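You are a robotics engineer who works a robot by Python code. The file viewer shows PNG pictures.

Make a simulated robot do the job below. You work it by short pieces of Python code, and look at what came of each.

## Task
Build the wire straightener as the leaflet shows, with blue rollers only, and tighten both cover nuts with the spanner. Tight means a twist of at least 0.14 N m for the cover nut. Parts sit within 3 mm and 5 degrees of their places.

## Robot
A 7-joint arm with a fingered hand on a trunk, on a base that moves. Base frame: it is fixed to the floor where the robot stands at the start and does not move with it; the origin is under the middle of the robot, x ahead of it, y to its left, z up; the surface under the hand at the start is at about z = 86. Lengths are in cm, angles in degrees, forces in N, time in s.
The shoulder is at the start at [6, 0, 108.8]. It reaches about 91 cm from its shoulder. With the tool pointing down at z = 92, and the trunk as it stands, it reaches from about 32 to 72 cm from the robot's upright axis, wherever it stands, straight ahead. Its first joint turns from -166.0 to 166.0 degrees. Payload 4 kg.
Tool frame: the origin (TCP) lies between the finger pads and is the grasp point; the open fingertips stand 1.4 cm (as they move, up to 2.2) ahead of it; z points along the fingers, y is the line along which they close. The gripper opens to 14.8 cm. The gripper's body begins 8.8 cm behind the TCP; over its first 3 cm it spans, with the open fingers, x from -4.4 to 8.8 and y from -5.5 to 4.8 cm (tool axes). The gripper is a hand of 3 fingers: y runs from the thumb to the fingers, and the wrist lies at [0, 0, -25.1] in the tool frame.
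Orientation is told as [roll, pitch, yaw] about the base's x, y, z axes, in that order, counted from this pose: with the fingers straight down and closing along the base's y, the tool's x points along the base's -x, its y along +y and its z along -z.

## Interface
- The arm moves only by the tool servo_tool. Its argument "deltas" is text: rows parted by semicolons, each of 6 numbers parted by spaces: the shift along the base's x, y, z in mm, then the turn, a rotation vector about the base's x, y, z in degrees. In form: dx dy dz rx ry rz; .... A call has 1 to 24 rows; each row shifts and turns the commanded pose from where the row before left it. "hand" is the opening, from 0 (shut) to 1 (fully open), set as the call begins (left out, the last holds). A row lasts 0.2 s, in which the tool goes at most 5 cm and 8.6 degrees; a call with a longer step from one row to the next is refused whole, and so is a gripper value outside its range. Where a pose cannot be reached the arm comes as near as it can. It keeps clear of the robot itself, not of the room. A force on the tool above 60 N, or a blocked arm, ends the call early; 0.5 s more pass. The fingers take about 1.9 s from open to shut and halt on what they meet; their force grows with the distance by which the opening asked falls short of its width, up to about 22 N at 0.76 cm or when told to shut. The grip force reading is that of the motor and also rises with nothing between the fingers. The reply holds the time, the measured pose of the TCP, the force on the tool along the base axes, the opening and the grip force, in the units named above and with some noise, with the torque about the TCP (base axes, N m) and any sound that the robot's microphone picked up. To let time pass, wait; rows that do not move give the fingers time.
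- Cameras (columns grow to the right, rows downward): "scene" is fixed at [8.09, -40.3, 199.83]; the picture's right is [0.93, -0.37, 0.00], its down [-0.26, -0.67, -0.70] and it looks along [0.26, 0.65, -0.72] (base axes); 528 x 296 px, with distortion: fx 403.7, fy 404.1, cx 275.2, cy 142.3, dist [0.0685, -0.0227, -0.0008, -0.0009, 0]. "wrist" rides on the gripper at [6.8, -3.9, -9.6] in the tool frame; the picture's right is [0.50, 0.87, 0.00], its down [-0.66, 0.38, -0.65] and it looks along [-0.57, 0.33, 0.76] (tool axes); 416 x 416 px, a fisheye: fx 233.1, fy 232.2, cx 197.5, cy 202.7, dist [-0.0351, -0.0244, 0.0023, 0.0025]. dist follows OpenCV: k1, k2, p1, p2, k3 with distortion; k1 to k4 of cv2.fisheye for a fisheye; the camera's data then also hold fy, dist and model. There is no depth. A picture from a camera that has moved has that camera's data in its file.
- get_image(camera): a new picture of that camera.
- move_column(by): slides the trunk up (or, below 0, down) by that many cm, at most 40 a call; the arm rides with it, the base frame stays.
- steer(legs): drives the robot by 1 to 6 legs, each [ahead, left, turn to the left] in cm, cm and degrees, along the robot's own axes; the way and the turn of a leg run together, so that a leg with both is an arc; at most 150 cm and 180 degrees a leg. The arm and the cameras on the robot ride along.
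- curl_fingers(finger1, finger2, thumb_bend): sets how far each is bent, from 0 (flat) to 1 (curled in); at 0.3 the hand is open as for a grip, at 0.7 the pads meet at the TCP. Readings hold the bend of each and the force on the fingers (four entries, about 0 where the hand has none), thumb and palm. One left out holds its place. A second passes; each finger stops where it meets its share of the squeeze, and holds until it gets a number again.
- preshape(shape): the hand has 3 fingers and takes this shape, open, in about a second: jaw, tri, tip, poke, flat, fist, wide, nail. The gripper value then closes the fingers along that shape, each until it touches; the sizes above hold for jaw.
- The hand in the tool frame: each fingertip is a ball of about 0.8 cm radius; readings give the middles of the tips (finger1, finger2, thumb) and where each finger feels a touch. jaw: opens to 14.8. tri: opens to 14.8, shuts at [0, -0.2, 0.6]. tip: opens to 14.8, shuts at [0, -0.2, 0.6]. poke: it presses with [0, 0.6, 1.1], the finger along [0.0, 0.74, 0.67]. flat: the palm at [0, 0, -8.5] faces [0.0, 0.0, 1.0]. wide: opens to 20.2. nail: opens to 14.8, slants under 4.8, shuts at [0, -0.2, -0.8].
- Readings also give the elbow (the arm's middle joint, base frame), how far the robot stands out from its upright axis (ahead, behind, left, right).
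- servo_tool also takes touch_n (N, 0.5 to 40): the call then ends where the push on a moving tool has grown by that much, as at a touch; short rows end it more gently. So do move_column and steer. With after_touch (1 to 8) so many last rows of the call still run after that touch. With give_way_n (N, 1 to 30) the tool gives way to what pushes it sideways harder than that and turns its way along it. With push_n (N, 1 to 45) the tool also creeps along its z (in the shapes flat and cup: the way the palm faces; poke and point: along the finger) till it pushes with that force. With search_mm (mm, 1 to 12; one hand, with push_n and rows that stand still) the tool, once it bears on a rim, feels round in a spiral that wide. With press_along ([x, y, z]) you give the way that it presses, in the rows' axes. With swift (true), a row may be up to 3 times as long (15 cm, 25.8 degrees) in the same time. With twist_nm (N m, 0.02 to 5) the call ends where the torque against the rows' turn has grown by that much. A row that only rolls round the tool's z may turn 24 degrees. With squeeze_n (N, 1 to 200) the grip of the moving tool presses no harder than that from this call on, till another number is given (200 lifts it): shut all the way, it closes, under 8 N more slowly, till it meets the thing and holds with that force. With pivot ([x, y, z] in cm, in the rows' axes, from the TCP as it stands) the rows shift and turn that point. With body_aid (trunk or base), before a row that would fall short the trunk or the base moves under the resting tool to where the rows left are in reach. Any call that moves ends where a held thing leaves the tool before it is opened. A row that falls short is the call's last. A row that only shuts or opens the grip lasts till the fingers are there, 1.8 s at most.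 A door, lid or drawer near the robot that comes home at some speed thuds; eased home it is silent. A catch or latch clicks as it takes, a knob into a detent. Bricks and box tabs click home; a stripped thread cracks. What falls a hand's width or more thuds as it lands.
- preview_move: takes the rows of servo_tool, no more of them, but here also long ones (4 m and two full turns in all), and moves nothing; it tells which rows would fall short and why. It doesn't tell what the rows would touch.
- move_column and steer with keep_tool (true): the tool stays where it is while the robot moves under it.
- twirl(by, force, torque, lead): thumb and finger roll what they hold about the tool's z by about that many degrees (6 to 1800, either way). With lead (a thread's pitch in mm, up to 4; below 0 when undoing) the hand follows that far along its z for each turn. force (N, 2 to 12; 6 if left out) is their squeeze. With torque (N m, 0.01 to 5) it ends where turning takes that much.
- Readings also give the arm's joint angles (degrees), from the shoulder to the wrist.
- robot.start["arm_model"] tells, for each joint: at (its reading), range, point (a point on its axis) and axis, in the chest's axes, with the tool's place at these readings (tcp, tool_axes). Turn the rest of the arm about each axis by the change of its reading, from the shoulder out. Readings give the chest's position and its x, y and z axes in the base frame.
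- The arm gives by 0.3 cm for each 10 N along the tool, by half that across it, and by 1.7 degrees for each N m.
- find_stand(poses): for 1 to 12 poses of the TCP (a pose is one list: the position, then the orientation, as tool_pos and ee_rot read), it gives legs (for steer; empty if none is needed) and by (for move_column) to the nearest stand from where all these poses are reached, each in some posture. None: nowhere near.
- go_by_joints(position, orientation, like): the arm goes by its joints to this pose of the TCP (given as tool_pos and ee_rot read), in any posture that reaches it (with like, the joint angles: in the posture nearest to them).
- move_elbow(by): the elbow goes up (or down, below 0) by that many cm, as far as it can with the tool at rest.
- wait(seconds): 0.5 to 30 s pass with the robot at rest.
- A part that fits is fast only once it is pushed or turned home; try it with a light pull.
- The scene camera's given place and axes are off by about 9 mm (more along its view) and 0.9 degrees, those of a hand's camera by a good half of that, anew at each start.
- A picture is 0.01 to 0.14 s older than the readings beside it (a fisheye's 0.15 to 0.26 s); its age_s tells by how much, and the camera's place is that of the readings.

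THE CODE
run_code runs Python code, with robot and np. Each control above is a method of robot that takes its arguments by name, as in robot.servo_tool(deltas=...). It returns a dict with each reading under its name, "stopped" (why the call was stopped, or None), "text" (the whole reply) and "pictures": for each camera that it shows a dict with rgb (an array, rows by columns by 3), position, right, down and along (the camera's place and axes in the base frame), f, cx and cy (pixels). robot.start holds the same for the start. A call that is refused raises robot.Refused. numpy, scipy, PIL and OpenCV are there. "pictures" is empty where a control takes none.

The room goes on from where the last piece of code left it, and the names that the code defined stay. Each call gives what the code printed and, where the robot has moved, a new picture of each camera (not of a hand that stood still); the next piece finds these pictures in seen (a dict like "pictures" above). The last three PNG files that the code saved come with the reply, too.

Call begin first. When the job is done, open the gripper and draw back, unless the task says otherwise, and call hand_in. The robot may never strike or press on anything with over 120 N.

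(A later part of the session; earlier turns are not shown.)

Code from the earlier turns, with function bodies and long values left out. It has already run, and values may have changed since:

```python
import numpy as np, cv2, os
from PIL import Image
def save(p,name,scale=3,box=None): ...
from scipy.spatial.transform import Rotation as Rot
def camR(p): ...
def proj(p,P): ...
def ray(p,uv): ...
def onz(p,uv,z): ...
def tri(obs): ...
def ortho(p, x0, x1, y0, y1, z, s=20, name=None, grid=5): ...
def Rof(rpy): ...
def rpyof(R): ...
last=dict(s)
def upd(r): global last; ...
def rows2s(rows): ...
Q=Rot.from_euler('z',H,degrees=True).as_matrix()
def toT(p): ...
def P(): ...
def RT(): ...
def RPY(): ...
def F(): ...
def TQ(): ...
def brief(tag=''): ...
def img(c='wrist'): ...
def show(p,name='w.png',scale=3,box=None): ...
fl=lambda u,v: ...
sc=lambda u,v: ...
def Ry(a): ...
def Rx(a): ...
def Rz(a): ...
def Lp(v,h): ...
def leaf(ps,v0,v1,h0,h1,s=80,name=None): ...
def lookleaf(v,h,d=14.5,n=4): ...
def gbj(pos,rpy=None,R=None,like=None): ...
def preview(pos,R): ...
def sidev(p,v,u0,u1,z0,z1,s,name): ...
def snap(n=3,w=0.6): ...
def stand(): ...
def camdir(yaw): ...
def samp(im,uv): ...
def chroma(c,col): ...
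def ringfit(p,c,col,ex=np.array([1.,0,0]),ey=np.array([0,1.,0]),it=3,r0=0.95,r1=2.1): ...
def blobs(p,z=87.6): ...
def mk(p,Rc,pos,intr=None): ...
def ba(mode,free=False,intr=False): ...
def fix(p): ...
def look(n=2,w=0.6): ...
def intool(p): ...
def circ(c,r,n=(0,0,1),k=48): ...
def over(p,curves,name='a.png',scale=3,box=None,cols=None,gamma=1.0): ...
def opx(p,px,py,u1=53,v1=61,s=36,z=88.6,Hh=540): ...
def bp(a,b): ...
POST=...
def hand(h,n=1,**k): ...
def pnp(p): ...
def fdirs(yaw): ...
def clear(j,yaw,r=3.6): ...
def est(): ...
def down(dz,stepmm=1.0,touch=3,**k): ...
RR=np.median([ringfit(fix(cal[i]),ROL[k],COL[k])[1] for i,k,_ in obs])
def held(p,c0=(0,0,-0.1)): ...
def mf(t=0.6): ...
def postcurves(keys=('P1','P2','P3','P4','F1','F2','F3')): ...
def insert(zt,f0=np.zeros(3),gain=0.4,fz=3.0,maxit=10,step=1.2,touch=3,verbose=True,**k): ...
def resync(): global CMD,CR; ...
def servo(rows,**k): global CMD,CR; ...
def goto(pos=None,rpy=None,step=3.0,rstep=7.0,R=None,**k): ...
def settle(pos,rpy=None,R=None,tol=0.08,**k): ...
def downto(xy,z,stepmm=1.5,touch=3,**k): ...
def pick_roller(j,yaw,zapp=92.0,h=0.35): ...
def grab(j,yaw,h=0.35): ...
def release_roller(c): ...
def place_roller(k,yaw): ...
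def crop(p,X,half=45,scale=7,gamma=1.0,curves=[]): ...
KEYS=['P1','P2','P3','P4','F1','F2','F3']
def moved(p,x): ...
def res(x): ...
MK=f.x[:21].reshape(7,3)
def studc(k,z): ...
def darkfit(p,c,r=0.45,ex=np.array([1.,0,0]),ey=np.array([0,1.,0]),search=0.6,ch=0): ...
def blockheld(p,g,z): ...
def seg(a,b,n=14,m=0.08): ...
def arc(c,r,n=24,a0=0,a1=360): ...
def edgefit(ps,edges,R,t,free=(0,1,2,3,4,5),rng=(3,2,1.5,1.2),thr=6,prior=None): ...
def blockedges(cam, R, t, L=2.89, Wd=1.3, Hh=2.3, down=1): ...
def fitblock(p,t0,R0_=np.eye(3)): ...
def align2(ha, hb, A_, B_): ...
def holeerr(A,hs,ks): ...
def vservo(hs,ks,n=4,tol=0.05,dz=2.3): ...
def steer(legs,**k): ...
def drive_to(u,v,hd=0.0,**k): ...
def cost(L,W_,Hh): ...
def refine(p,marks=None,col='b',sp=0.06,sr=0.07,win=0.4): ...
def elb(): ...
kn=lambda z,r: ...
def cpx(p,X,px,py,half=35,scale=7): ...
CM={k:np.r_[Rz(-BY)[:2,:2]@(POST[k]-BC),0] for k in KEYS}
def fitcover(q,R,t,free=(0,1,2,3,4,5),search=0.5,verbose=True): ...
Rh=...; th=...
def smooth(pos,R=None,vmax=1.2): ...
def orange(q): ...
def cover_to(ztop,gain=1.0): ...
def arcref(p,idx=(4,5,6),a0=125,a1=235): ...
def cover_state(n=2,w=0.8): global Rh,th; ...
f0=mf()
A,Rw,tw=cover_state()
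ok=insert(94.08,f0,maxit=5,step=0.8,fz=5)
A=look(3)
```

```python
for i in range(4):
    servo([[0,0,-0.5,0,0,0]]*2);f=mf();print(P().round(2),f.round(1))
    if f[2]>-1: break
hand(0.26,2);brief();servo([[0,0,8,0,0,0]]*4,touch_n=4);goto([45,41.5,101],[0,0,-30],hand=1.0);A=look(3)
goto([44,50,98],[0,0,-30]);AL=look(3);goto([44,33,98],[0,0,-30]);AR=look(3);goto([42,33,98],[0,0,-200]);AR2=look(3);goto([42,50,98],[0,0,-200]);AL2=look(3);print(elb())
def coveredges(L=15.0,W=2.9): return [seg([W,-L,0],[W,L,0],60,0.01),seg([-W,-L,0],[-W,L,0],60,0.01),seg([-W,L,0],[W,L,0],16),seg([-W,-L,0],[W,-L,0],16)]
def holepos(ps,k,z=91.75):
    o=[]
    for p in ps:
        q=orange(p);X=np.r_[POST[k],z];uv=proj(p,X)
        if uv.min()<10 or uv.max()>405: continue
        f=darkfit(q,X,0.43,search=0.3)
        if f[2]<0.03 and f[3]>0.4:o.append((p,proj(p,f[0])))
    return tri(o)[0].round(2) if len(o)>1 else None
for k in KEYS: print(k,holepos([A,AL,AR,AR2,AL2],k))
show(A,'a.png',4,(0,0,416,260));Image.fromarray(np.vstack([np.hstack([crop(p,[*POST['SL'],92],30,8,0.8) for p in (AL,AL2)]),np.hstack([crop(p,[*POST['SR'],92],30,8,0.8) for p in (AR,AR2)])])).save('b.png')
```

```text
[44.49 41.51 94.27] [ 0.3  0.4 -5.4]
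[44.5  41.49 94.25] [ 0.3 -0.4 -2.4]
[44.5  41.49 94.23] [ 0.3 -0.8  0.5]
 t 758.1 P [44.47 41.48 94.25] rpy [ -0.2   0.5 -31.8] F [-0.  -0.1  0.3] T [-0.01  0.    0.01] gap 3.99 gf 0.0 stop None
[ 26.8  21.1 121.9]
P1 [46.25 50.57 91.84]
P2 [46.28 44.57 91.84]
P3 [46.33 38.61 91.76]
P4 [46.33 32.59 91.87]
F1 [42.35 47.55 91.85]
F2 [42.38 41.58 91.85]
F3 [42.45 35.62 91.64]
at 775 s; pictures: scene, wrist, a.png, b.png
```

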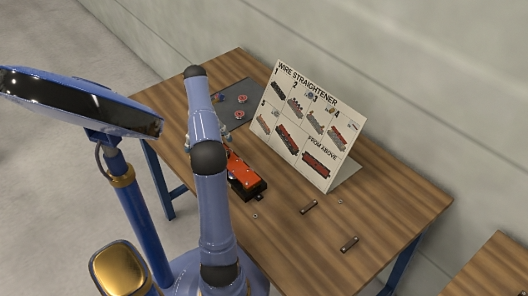

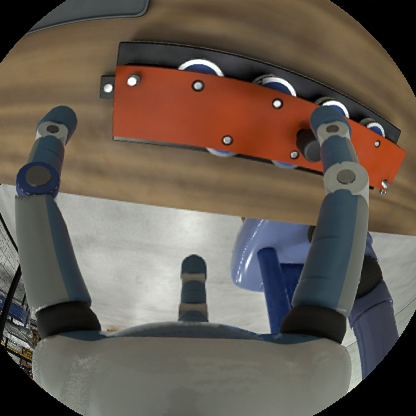

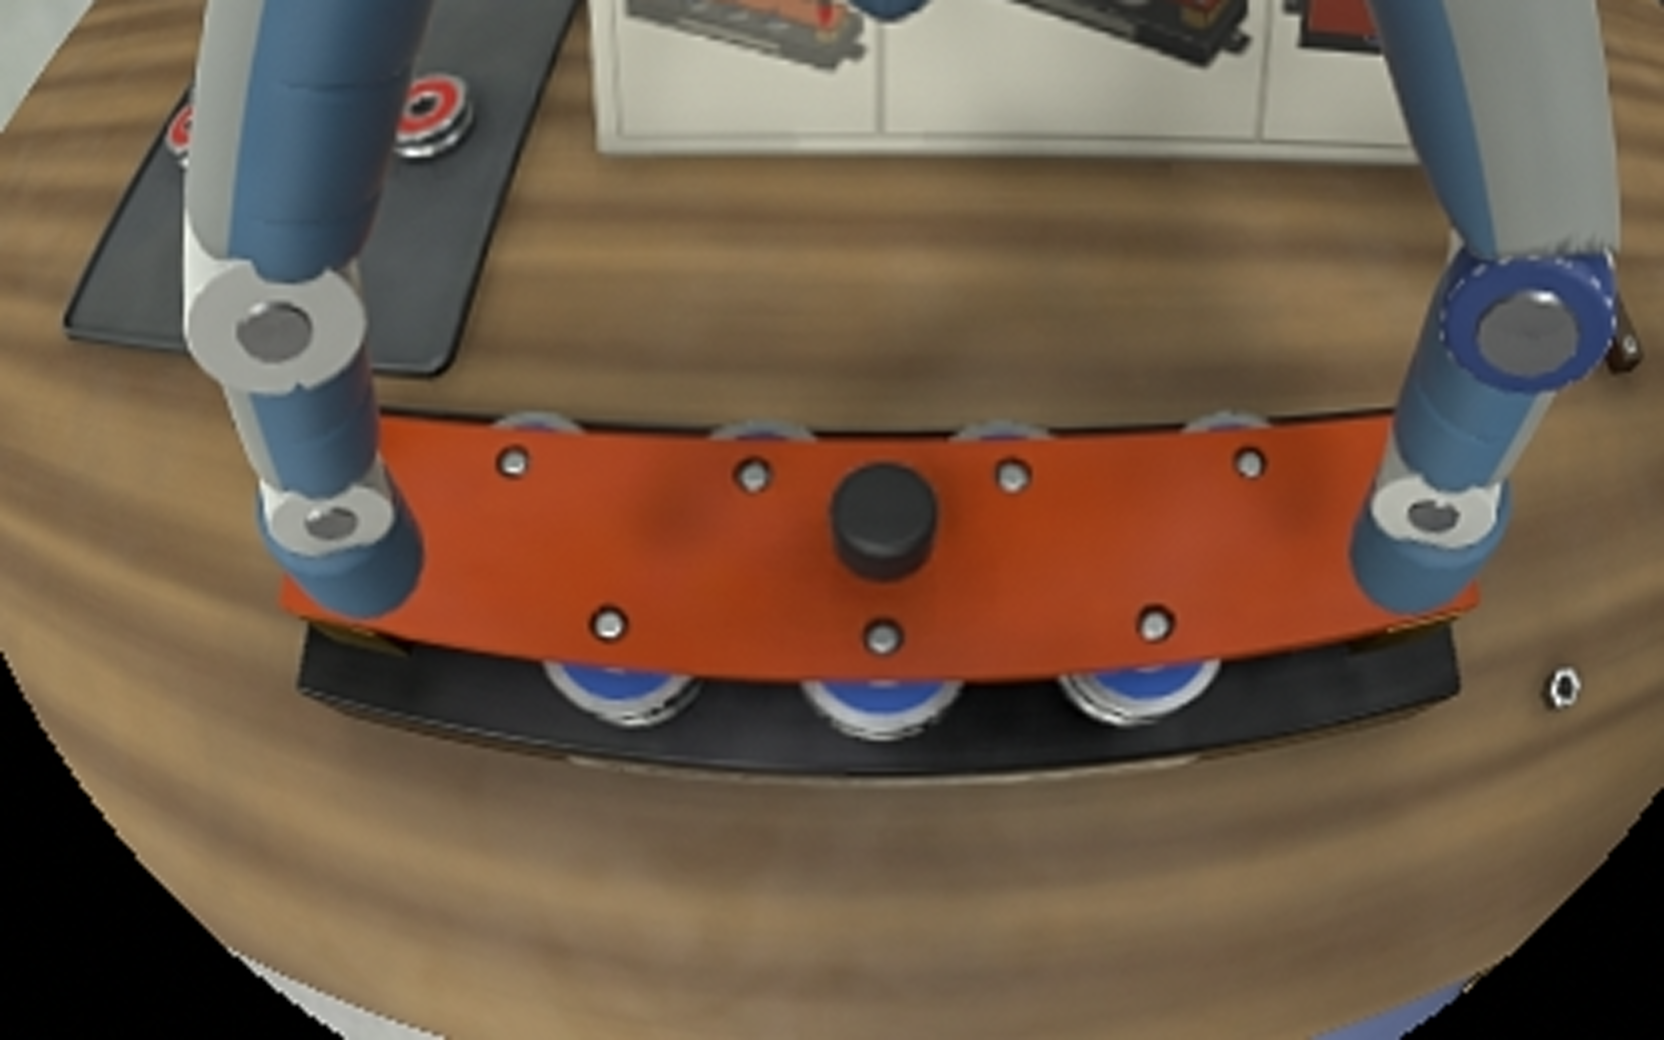

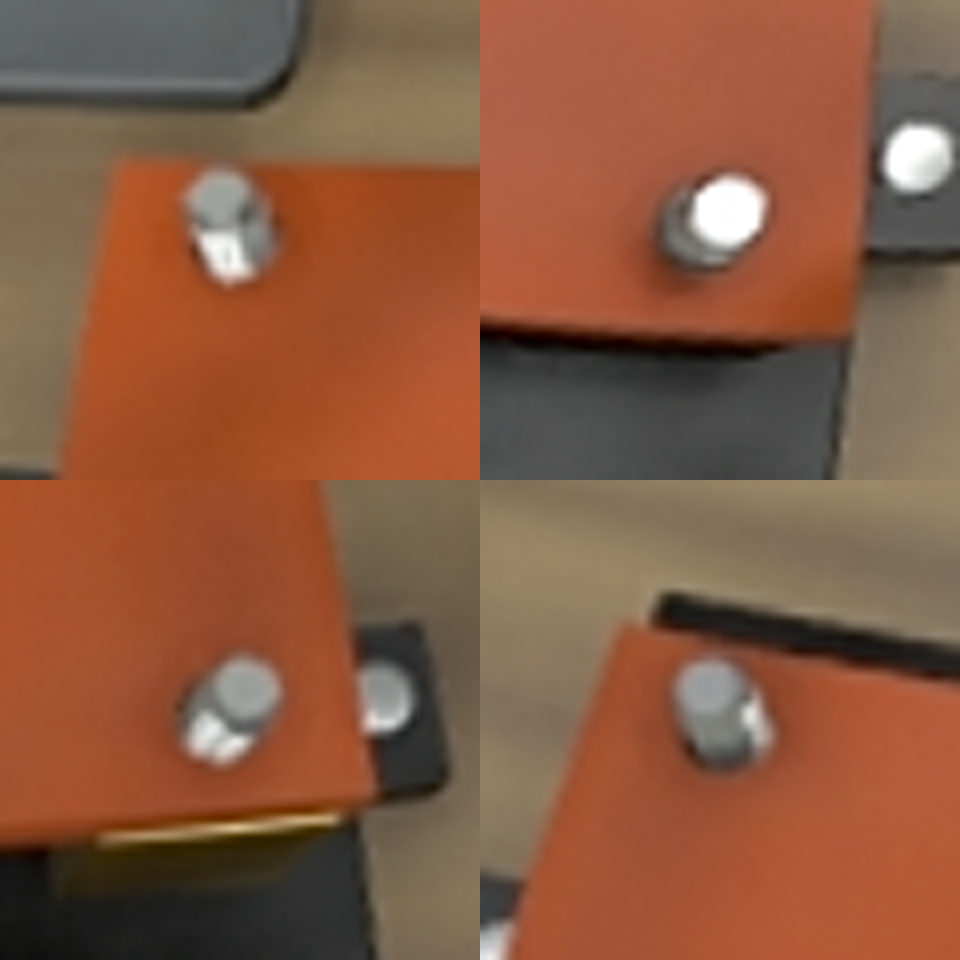

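```python
goto([46,25,100],[0,0,-120]);upd(robot.move_elbow(by=15));resync();print(elb(),last['joint angles'])
upd(robot.preshape(shape='nail'));NV=[]
for pos,yaw in [((41,17,94),-30),((42,18,94),-150),((39,15,91),-240)]:
    goto([pos[0],pos[1],96],[0,0,yaw],hand=0.45);goto(pos,[0,0,yaw]);NV.append(look(4));brief();print(elb(),last['joint angles'])
goto([40,17,95])
Image.fromarray(np.hstack([ortho(p,37,40,18,21,86.6,170,grid=0.5) for p in NV])).save('a.png')
```

```text
[ 17.5   9.2 124.6] [-31.2, -9.7, -2.1, 104.5, -0.3, 85.3, 58.8]
 t 783.5 P [41.09 16.75 93.81] rpy [  0.1   0.1 -29.8] F [-0.  -1.   0.1] T [-0.02  0.05  0.04] gap 6.68 gf 0.0 stop None
[ 12.4   1.9 122.8] [-45.2, -24.5, -20.0, 126.4, -8.3, 76.9, -31.9]
 t 788.6 P [41.99 17.99 93.88] rpy [  -0.2    0.1 -149.9] F [-1.1 -0.5 -0.3] T [0.01 0.02 0.02] gap 6.68 gf 0.2 stop None
[ 11.3   8.1 123.7] [-18.0, -20.3, 0.1, 124.9, 0.2, 75.3, 77.6]
 t 793.1 P [38.94 15.08 91.17] rpy [ -0.2   0.1 119.9] F [-0.1  0.4  0.1] T [ 0.02 -0.01 -0.01] gap 6.68 gf 0.1 stop None
[  6.9  12.  122.4] [3.6, -27.2, 11.8, 134.1, 5.5, 72.6, 155.0]
at 794 s; pictures: scene, wrist, a.png
```

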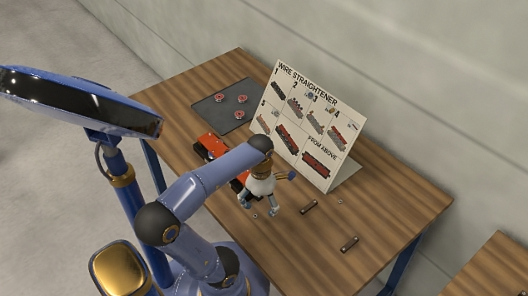

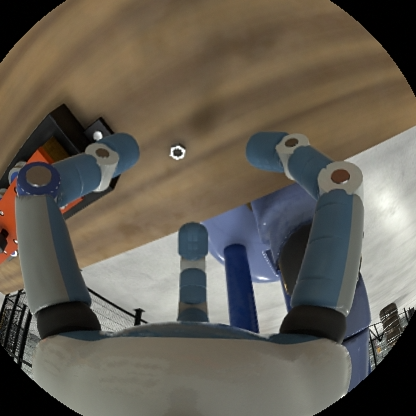

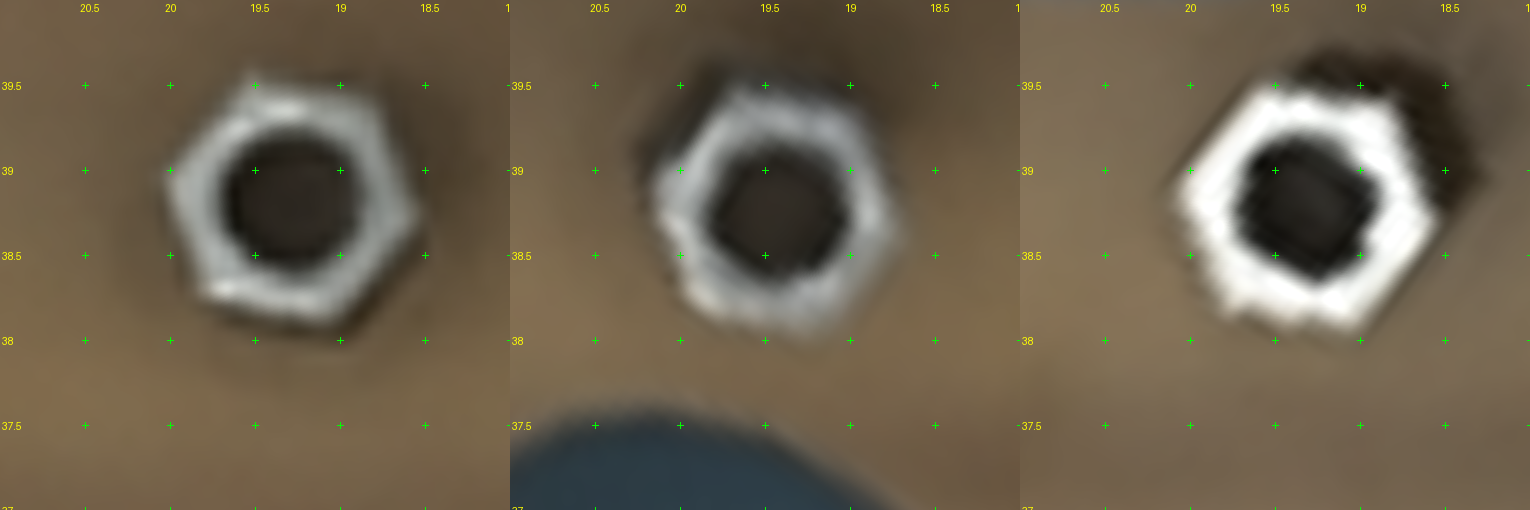

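```python
goto([48,17,100],[0,0,-160]);goto([52,14,100],[0,0,-100])
drive_to(1.2,11,touch_n=8);drive_to(1.2,22,touch_n=8)
r=upd(robot.move_column(by=12,keep_tool=True));resync();upd(robot.move_elbow(by=15));resync();brief();print(stand(),elb(),last['joint angles'])
def hexedges(af=1.3,rb=0.42):
    c=af/2/np.cos(np.pi/6);V=[np.array([c*np.cos(a),c*np.sin(a),0]) for a in np.radians(30+60*np.arange(7))]
    return [seg(V[i],V[i+1],7,0.15) for i in range(6)]+[arc([0,0,0],rb,20)]   # flats face 0,60,.. degrees
def fitnut(ps,c,ang,free=(0,1,5)):
    R,t,e,n=edgefit(ps,[hexedges()]*len(ps),Rz(ang),c,free=free,rng=(2,1.5,1.0,1.0));return t,np.degrees(np.arctan2(R[1,0],R[0,0])),e,n
print(fitnut(NV,[38.78,19.33,86.6],50,(0,1,2,5)))
goto([38.78,19.33,94],[0,0,-100],hand=0.17);goto([38.78,19.33,89],step=1.5);A=look(3);print(A['P'],fitnut([A],[38.78,19.33,86.6],50),last['fingertips'])
over(A,[e[0]@Rz(50).T+[38.78,19.33,86.6] for e in hexedges()],'a.png',8,(130,110,260,240));
```

```text
stand (array([ 1.02, 10.79]), -0.6, array([ 0.9 , 10.54, 90.64])) None
stand (array([ 0.89, 21.58]), -0.6, array([ 1.17, 22.  , 90.82])) None
 t 807.8 P [40.1  25.32 99.84] rpy [   0.    -0.3 -100. ] F [ 0.3 -0.5 -0.2] T [-0.02 -0.02  0.02] gap 6.68 gf 0.1 stop None
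(array([ 0.88, 21.57]), -0.6, array([  1.15,  21.8 , 102.83])) [  9.9  22.  136.1] [-12.4, -1.7, -5.5, 118.8, -0.4, 62.9, 16.6]
(array([38.80223402, 19.27915121, 86.65321728]), np.float64(51.33290094320052), np.float64(0.12736318211282502), 140)
[38.82500694 19.19103457 89.06991746] (array([38.83822862, 19.22002402, 86.6       ]), np.float64(50.57704486611384), np.float64(0.24755906865304744), 62) [[1.72, 0.99, -0.8], [-1.91, 1.04, -0.76], [0.0, -2.13, -0.77]]
at 811 s; pictures: scene, wrist, a.png
```

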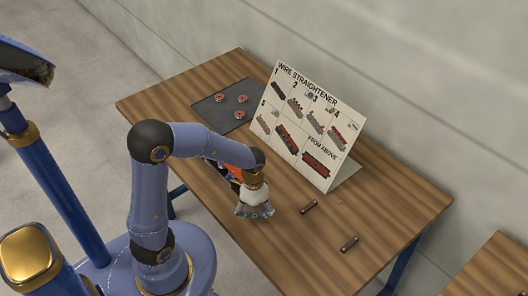

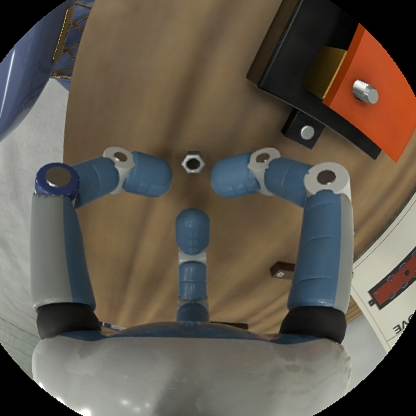

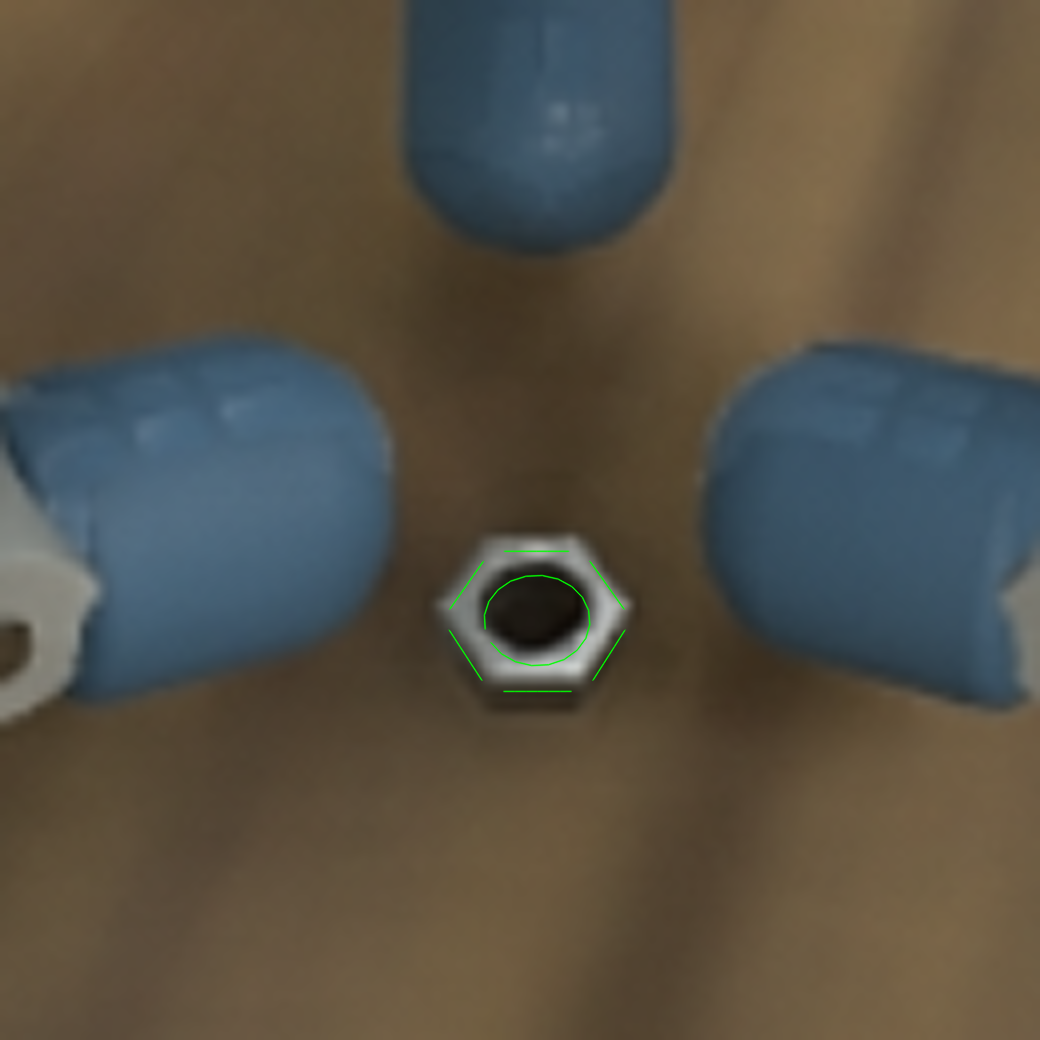

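```python
def pick_flat(xy,h_shut=0,sq=5,z0=86.9):
    downto(xy,z0,3,3);r=downto(xy,85.6,0.8,2.5);brief('touch');print(last['finger forces'],last.get('touch'),last['fingertips'])
    r=servo([[0]*6]*3,push_n=3);brief('press');A=look(2,0.5)
    r=servo([[0]*6]*4,hand=h_shut,squeeze_n=sq,push_n=3);brief('shut');print(last['finger forces'],last.get('touch'),last['fingertips']);B=look(2,0.5)
    return A,B
A,B=pick_flat((38.80,19.29))
Image.fromarray(np.hstack([over(p,[],None,6,(130,130,260,260)) for p in (A,B)])).save('a.png')
```

```text
STOP stopped in row 15: the force on the tool changed by as much as was asked; the commanded po
touch t 816.3 P [38.68 19.27 85.95] rpy [  -0.2    0.1 -100. ] F [ 1.  -0.8  1.1] T [0.02 0.02 0.01] gap 2.51 gf 0.1 stop stopped in row 15: the force on the tool changed by as much as was asked; the commanded pose now lies on the row's line, as far along as the tool got
[0.1, 0.7, 0.0, 0.0, 0.3, 0.0] [None, [-1.63, 1.0, 0.03], None] [[1.72, 0.99, -0.8], [-1.91, 1.04, -0.76], [0.0, -2.13, -0.77]]
press t 817.4 P [38.68 19.27 85.94] rpy [  -0.2    0.1 -100. ] F [-0.3 -0.6  4.3] T [-0.05 -0.02 -0.01] gap 2.52 gf 0.0 stop None
shut t 819.2 P [38.71 19.28 85.9 ] rpy [  -0.2    0.1 -100. ] F [ 0.6 -0.2  1. ] T [ 0.04 -0.    0.  ] gap 1.07 gf 5.2 stop None
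[4.1, 4.2, 0.0, 0.1, 3.4, 0.1] [[0.59, 0.38, -0.74], [-0.63, 0.37, -0.72], [-0.01, -0.7, -0.77]] [[1.03, 0.62, -0.92], [-1.13, 0.59, -0.91], [0.02, -1.32, -0.87]]
at 820 s; pictures: scene, wrist, a.png
```

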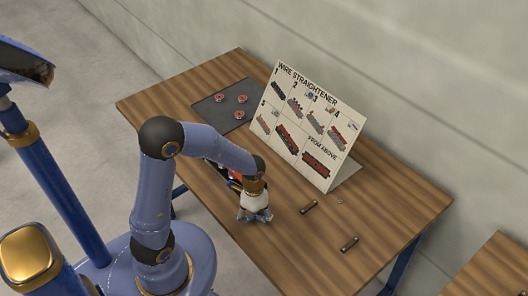

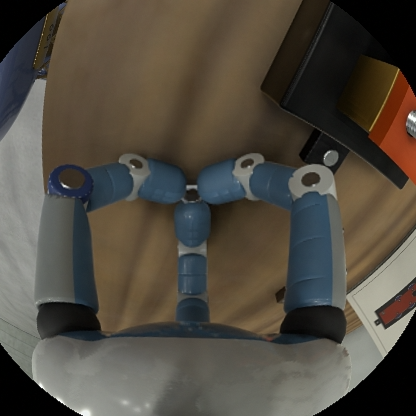

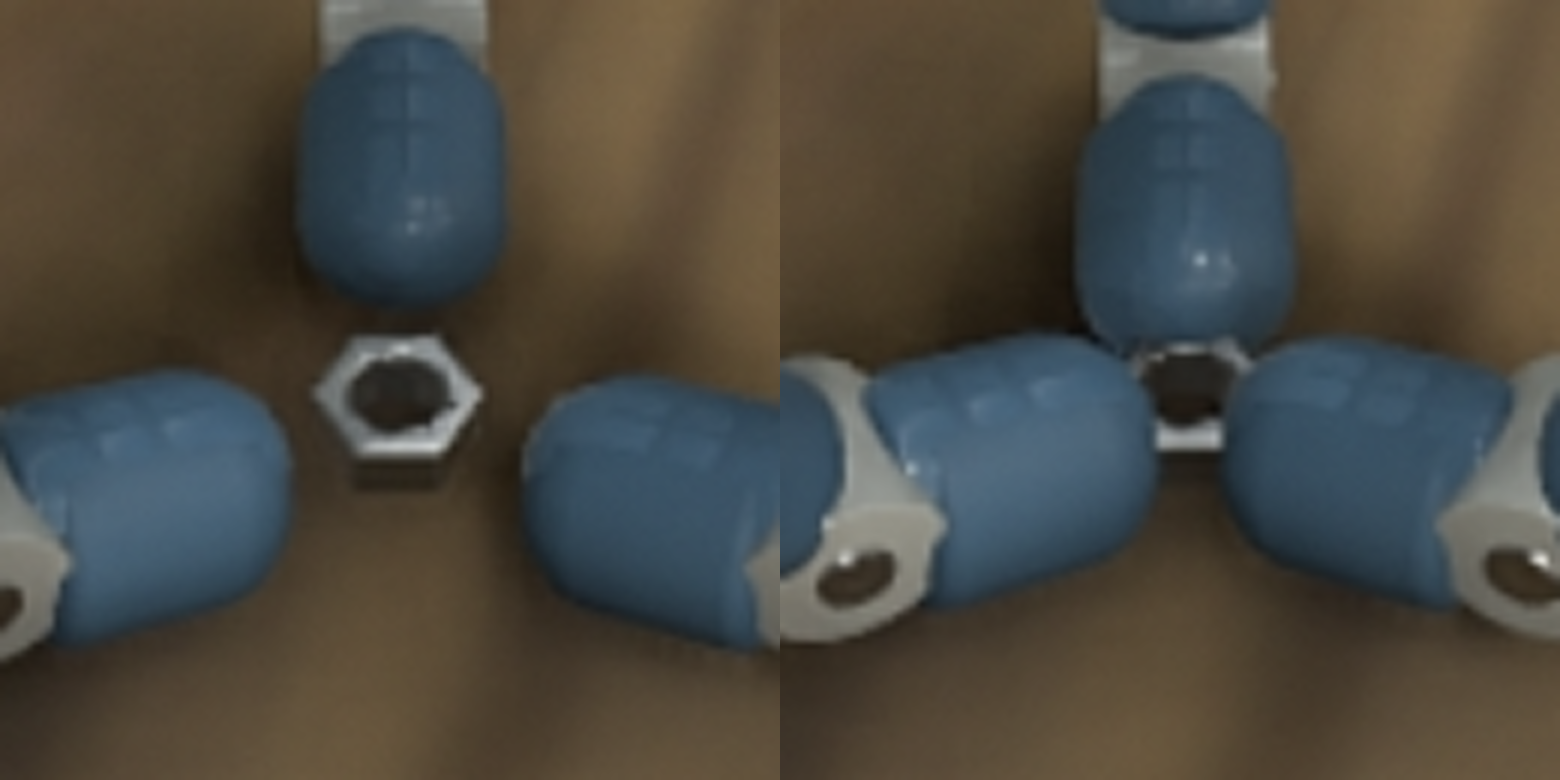

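```python
servo([[0,0,4,0,0,0]]*2);A=look(2);print(last['finger_gap'],last['finger forces'],last.get('touch'),last['fingertips'])
servo([[0,0,8,0,0,0]]*4);B=look(3);print(last['finger_gap'],last['finger forces'],last.get('touch'),last['fingertips'])
Image.fromarray(np.hstack([over(p,[],None,10,(155,155,235,235),gamma=0.7) for p in (A,B)])).save('a.png')
```

```text
1.07 [3.2, 3.2, 0.0, 0.0, 2.7, 0.0] [[0.51, 0.26, -0.71], [-0.6, 0.25, -0.65], [0.09, -0.71, -0.75]] [[1.03, 0.57, -0.92], [-1.13, 0.59, -0.91], [0.05, -1.31, -0.91]]
1.02 [2.8, 2.8, 0.1, 0.0, 2.9, 0.1] [[0.63, 0.35, -0.66], [-0.62, 0.28, -0.8], [0.01, -0.69, -0.61]] [[1.07, 0.49, -0.86], [-1.13, 0.59, -0.91], [0.05, -1.31, -0.91]]
at 823 s; pictures: scene, wrist, a.png
```

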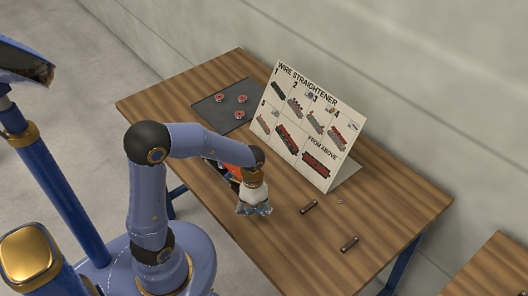

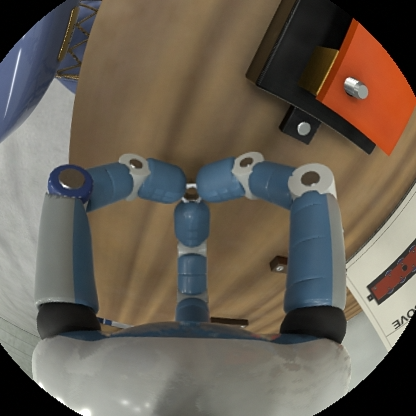

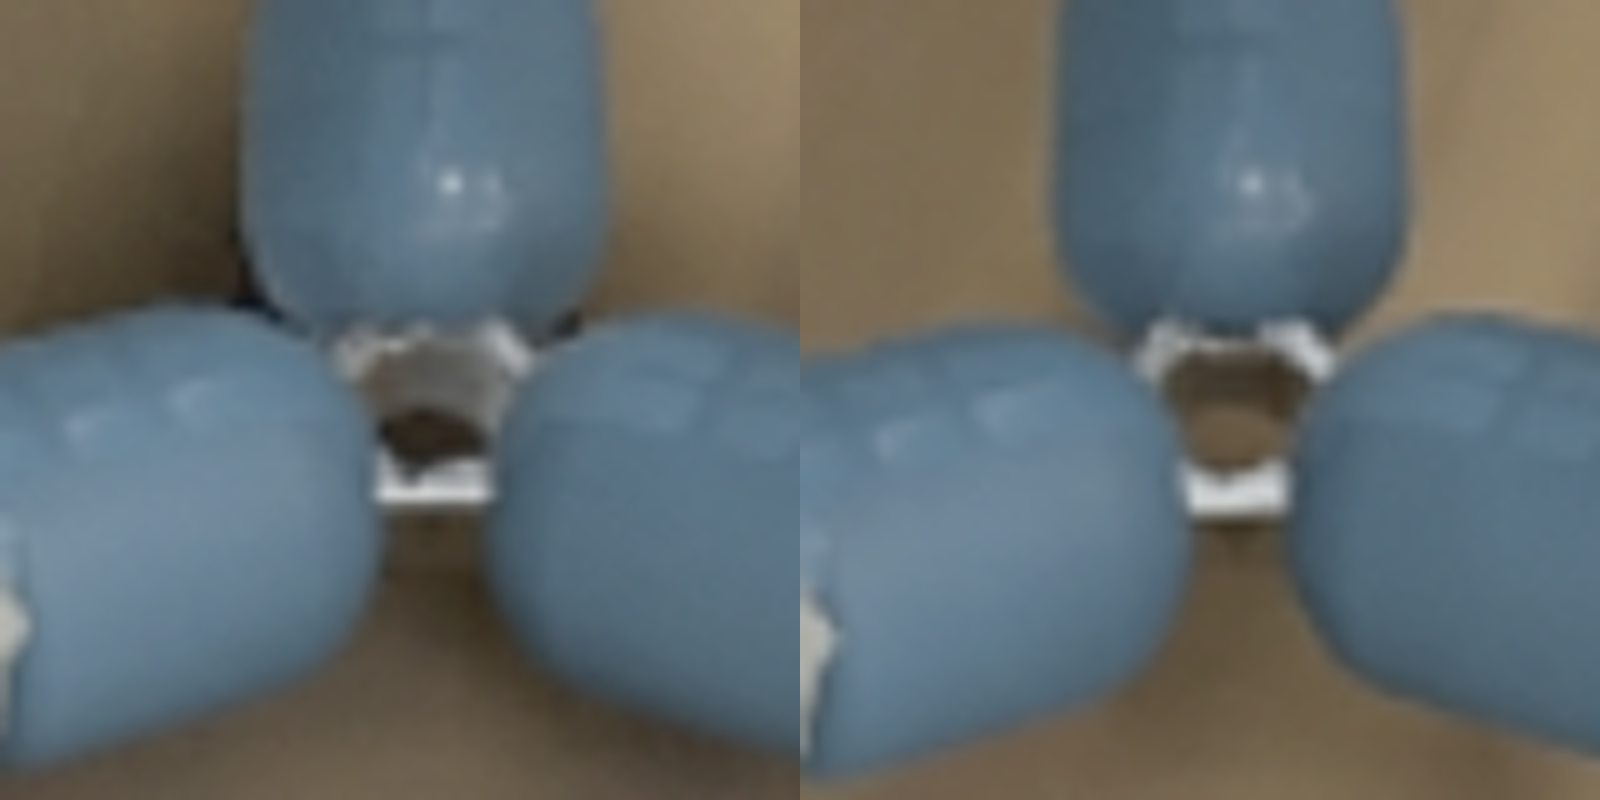

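```python
def nutheld(p,c0=(0,0,-0.68),ang=30,free=(0,1)):
    q=intool(p);hx=hexedges()
    # flat 5 (330 deg) faces the camera; use it, the two far flats and the bore
    def sel(a): return hx[int(round((a-ang-60)/60))%6]
    E=[seg([0.65*np.cos(np.radians(a-ang))-t0*np.sin(np.radians(a-ang)),0.65*np.sin(np.radians(a-ang))+t0*np.cos(np.radians(a-ang)),0],[0.65*np.cos(np.radians(a-ang))-t1*np.sin(np.radians(a-ang)),0.65*np.sin(np.radians(a-ang))+t1*np.cos(np.radians(a-ang)),0],8,0) for a,t0,t1 in ((330,-0.25,0.25),(90,0.0,0.3),(210,-0.3,0.0))]
    E+=[arc([0,0,0],0.42,10,295-ang,365-ang),arc([0,0,0],0.42,18,90-ang,210-ang)]
    R,t,e,n=edgefit(q,E,Rz(ang),c0,free=free,rng=(2,1.5,1.0),thr=10)
    return t,e,n,[x[0]@R.T+t for x in E]
C=look(3,3.0);print(last['finger_gap'],last['finger forces'],last.get('touch'))
ims=[]
for p in (A,B,C):
    t,e,n,cs=nutheld(p);print(t.round(3),e,n);ims.append(over(intool(p),cs,None,12,(170,170,220,220),gamma=0.8))
Image.fromarray(np.hstack(ims)).save('a.png')
```

```text
1.11 [3.1, 2.9, 0.0, 0.0, 2.9, 0.0] [[0.53, 0.27, -0.69], [-0.57, 0.36, -0.71], [-0.05, -0.66, -0.63]]
[ 0.015 -0.022 -0.68 ] 0.2885722548602653 45
[ 0.048 -0.042 -0.68 ] 0.1210473710707908 44
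[ 0.014 -0.017 -0.68 ] 0.2986218155615689 39
at 826 s; pictures: scene, wrist, a.png
```

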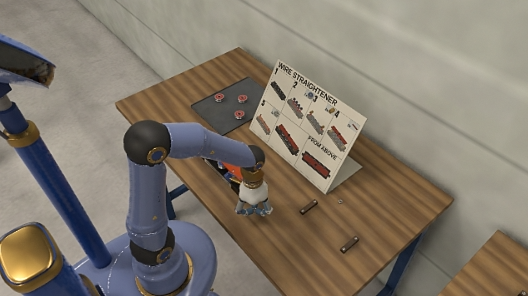

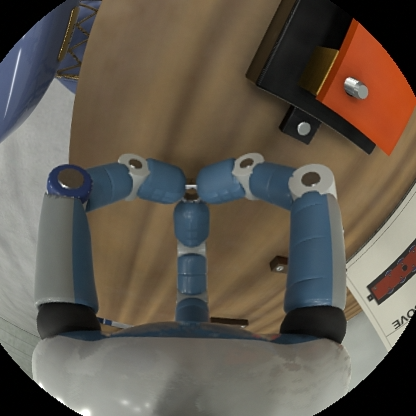

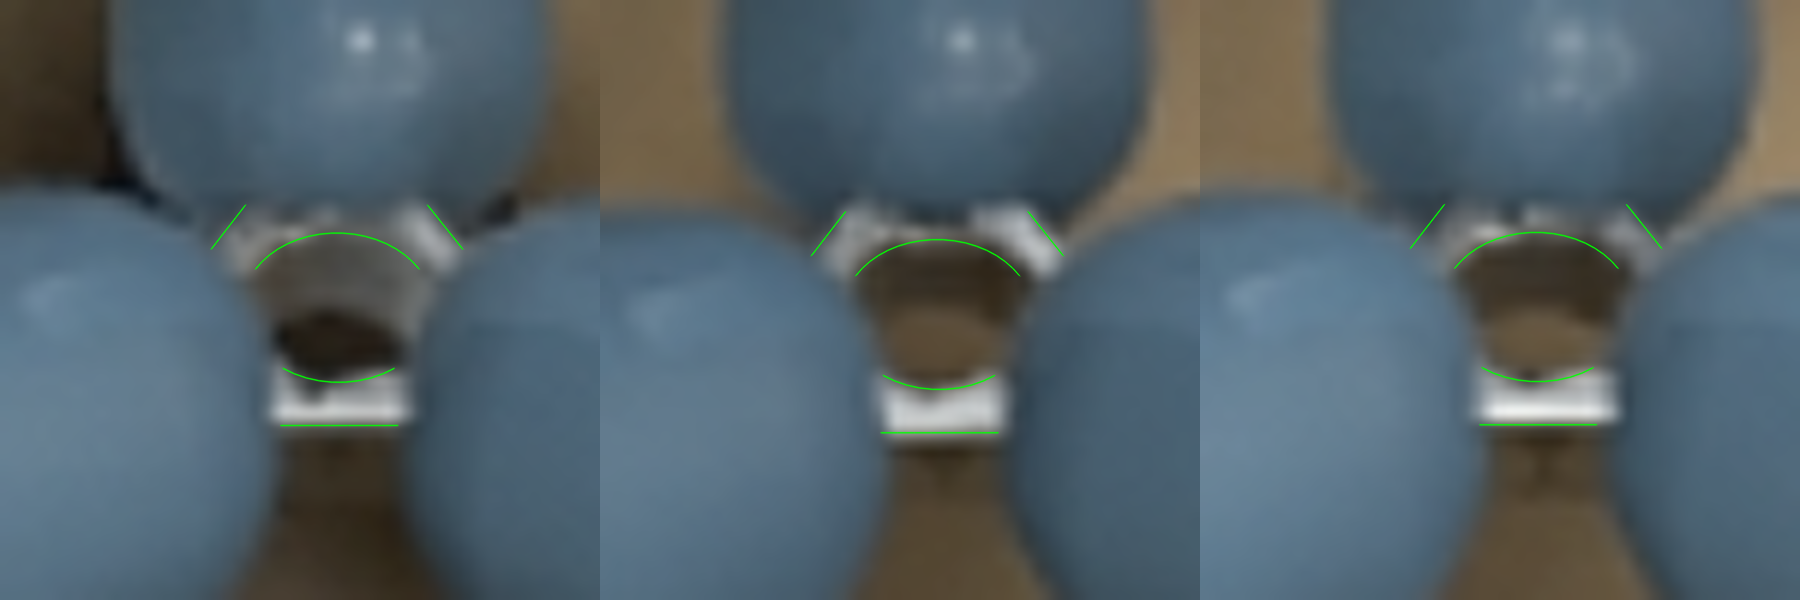

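```python
hn=np.array([0.02,-0.02,0.0]);k='SR';yaw=-100
smooth([38.8,19.3,95.5]);xy=POST[k]-(Rof([0,0,yaw])@hn)[:2];smooth([xy[0],xy[1],95.5]);smooth([xy[0],xy[1],94.2]);A=look(3)
def studfit(p,k,zs=(91.83,92.55)):
    c=np.r_[POST[k],0];cam=p['position']-c;a=np.degrees(np.arctan2(cam[1],cam[0]));n=np.array([-np.sin(np.radians(a)),np.cos(np.radians(a)),0])
    E=[arc([0,0,zs[0]],0.42,16,a-75,a+75)]+[seg(s_*0.4*n+[0,0,zs[0]],s_*0.4*n+[0,0,zs[1]],8) for s_ in (1,-1)]
    R,t,e,m=edgefit(orange(p),E,np.eye(3),c,free=(0,1),rng=(3,2,1.2),thr=20);return t[:2]-POST[k],e,m,[x[0]+t for x in E]
d,e,m,cs=studfit(A,k);print(A['P'],d,e,m);t,e,n,cn=nutheld(A);print(t,last['finger forces'])
over(A,cs+studc(k,92.65),'a.png',10,(145,125,245,225));
```

```text
[42.46197966 27.97041392 94.1701632 ] [0.0333866  0.05489886] 0.10306209423808183 23
[-0.09105581  0.03451234 -0.68      ] [0.0, 0.0, 0.0, 0.0, 0.0, 0.1]
at 832 s; pictures: scene, wrist, a.png
```

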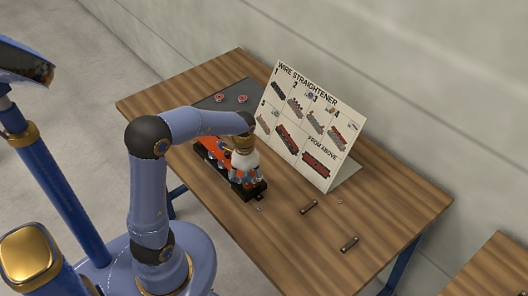

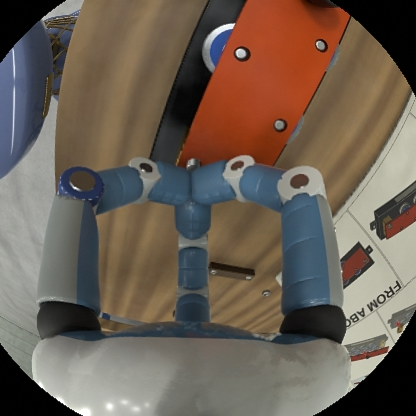

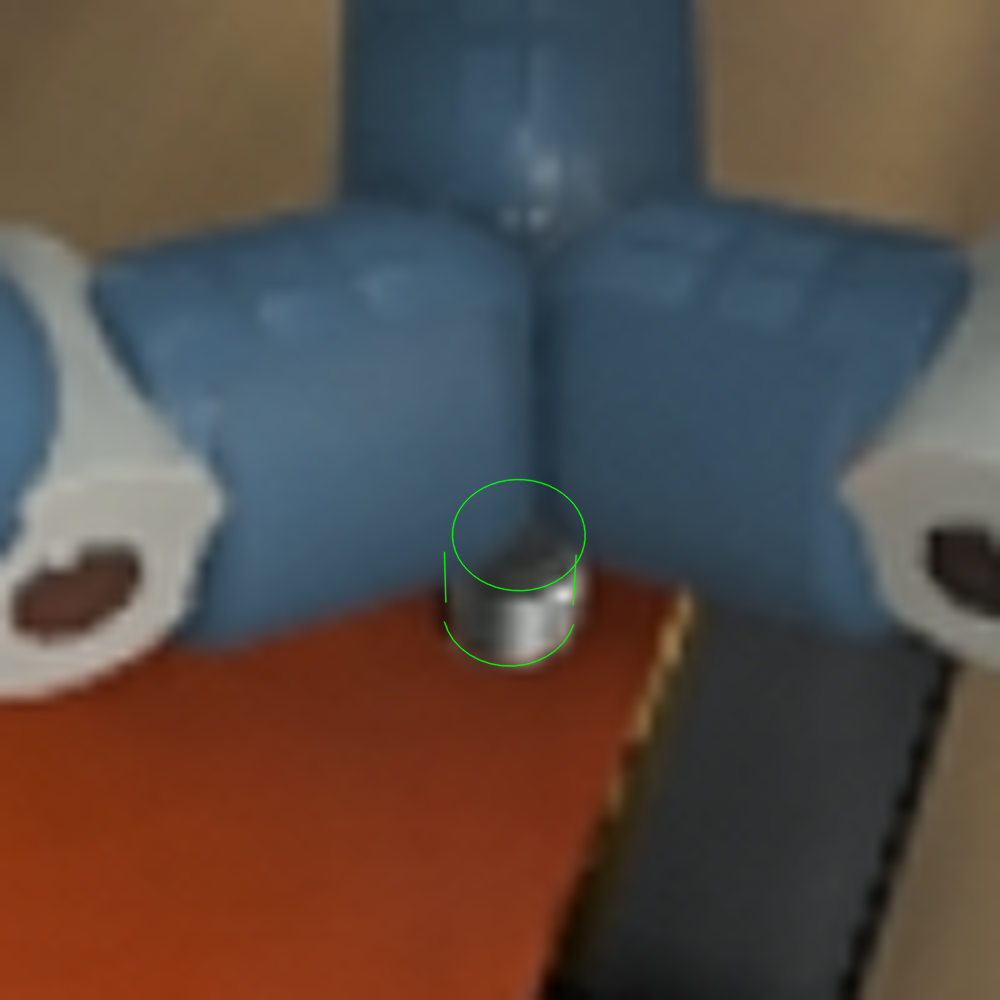

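```python
print(last['text'])
smooth([42.5,26,97]);hand(0.6,2);goto([42,19,96],[0,0,-100]);A=look(3);ortho(A,33,50,10,28,86.6,50,'a.png',grid=2);show(A,'b.png',3)
```

```text
t: 832.3
tool_pos: [31.63, 39.89, 94.13]
ee_rot: [-0.2, 0.1, -81.8]
force: [0.5, 0.1, 0.1]
mean force: [-0.07, 0.03, 0.22]
ft_torque: [0.01, 0.01, 0.02]
finger_gap: 0.01
gripper_force: 4.8
shape: nail
bend: [0.74, 0.74, 0.64]
finger forces: [0.0, 0.0, 0.0, 0.0, 0.0, 0.1]
fingertips: [[0.63, 0.26, -0.67], [-0.6, 0.44, -0.74], [-0.05, -0.8, -0.79]]
joint angles: [-13.8, 7.2, -3.7, 119.7, 0.7, 53.2, 19.3]
elbow: [6.74, 26.9, 135.74]
trunk travel left (down, up): [-46.3, 12.7]
robot x, y, heading: [-5.9, 20.77, 17.6]
stands out: [46.3, 32.6, 34.0, 31.6]
chest position: [-5.72, 21.07, 102.83]
chest axes: [[0.9526, 0.3042, 0.0], [-0.3042, 0.9526, -0.0001], [0.0, 0.0001, 1.0]]
at 837 s; pictures: scene, wrist, a.png, b.png
```

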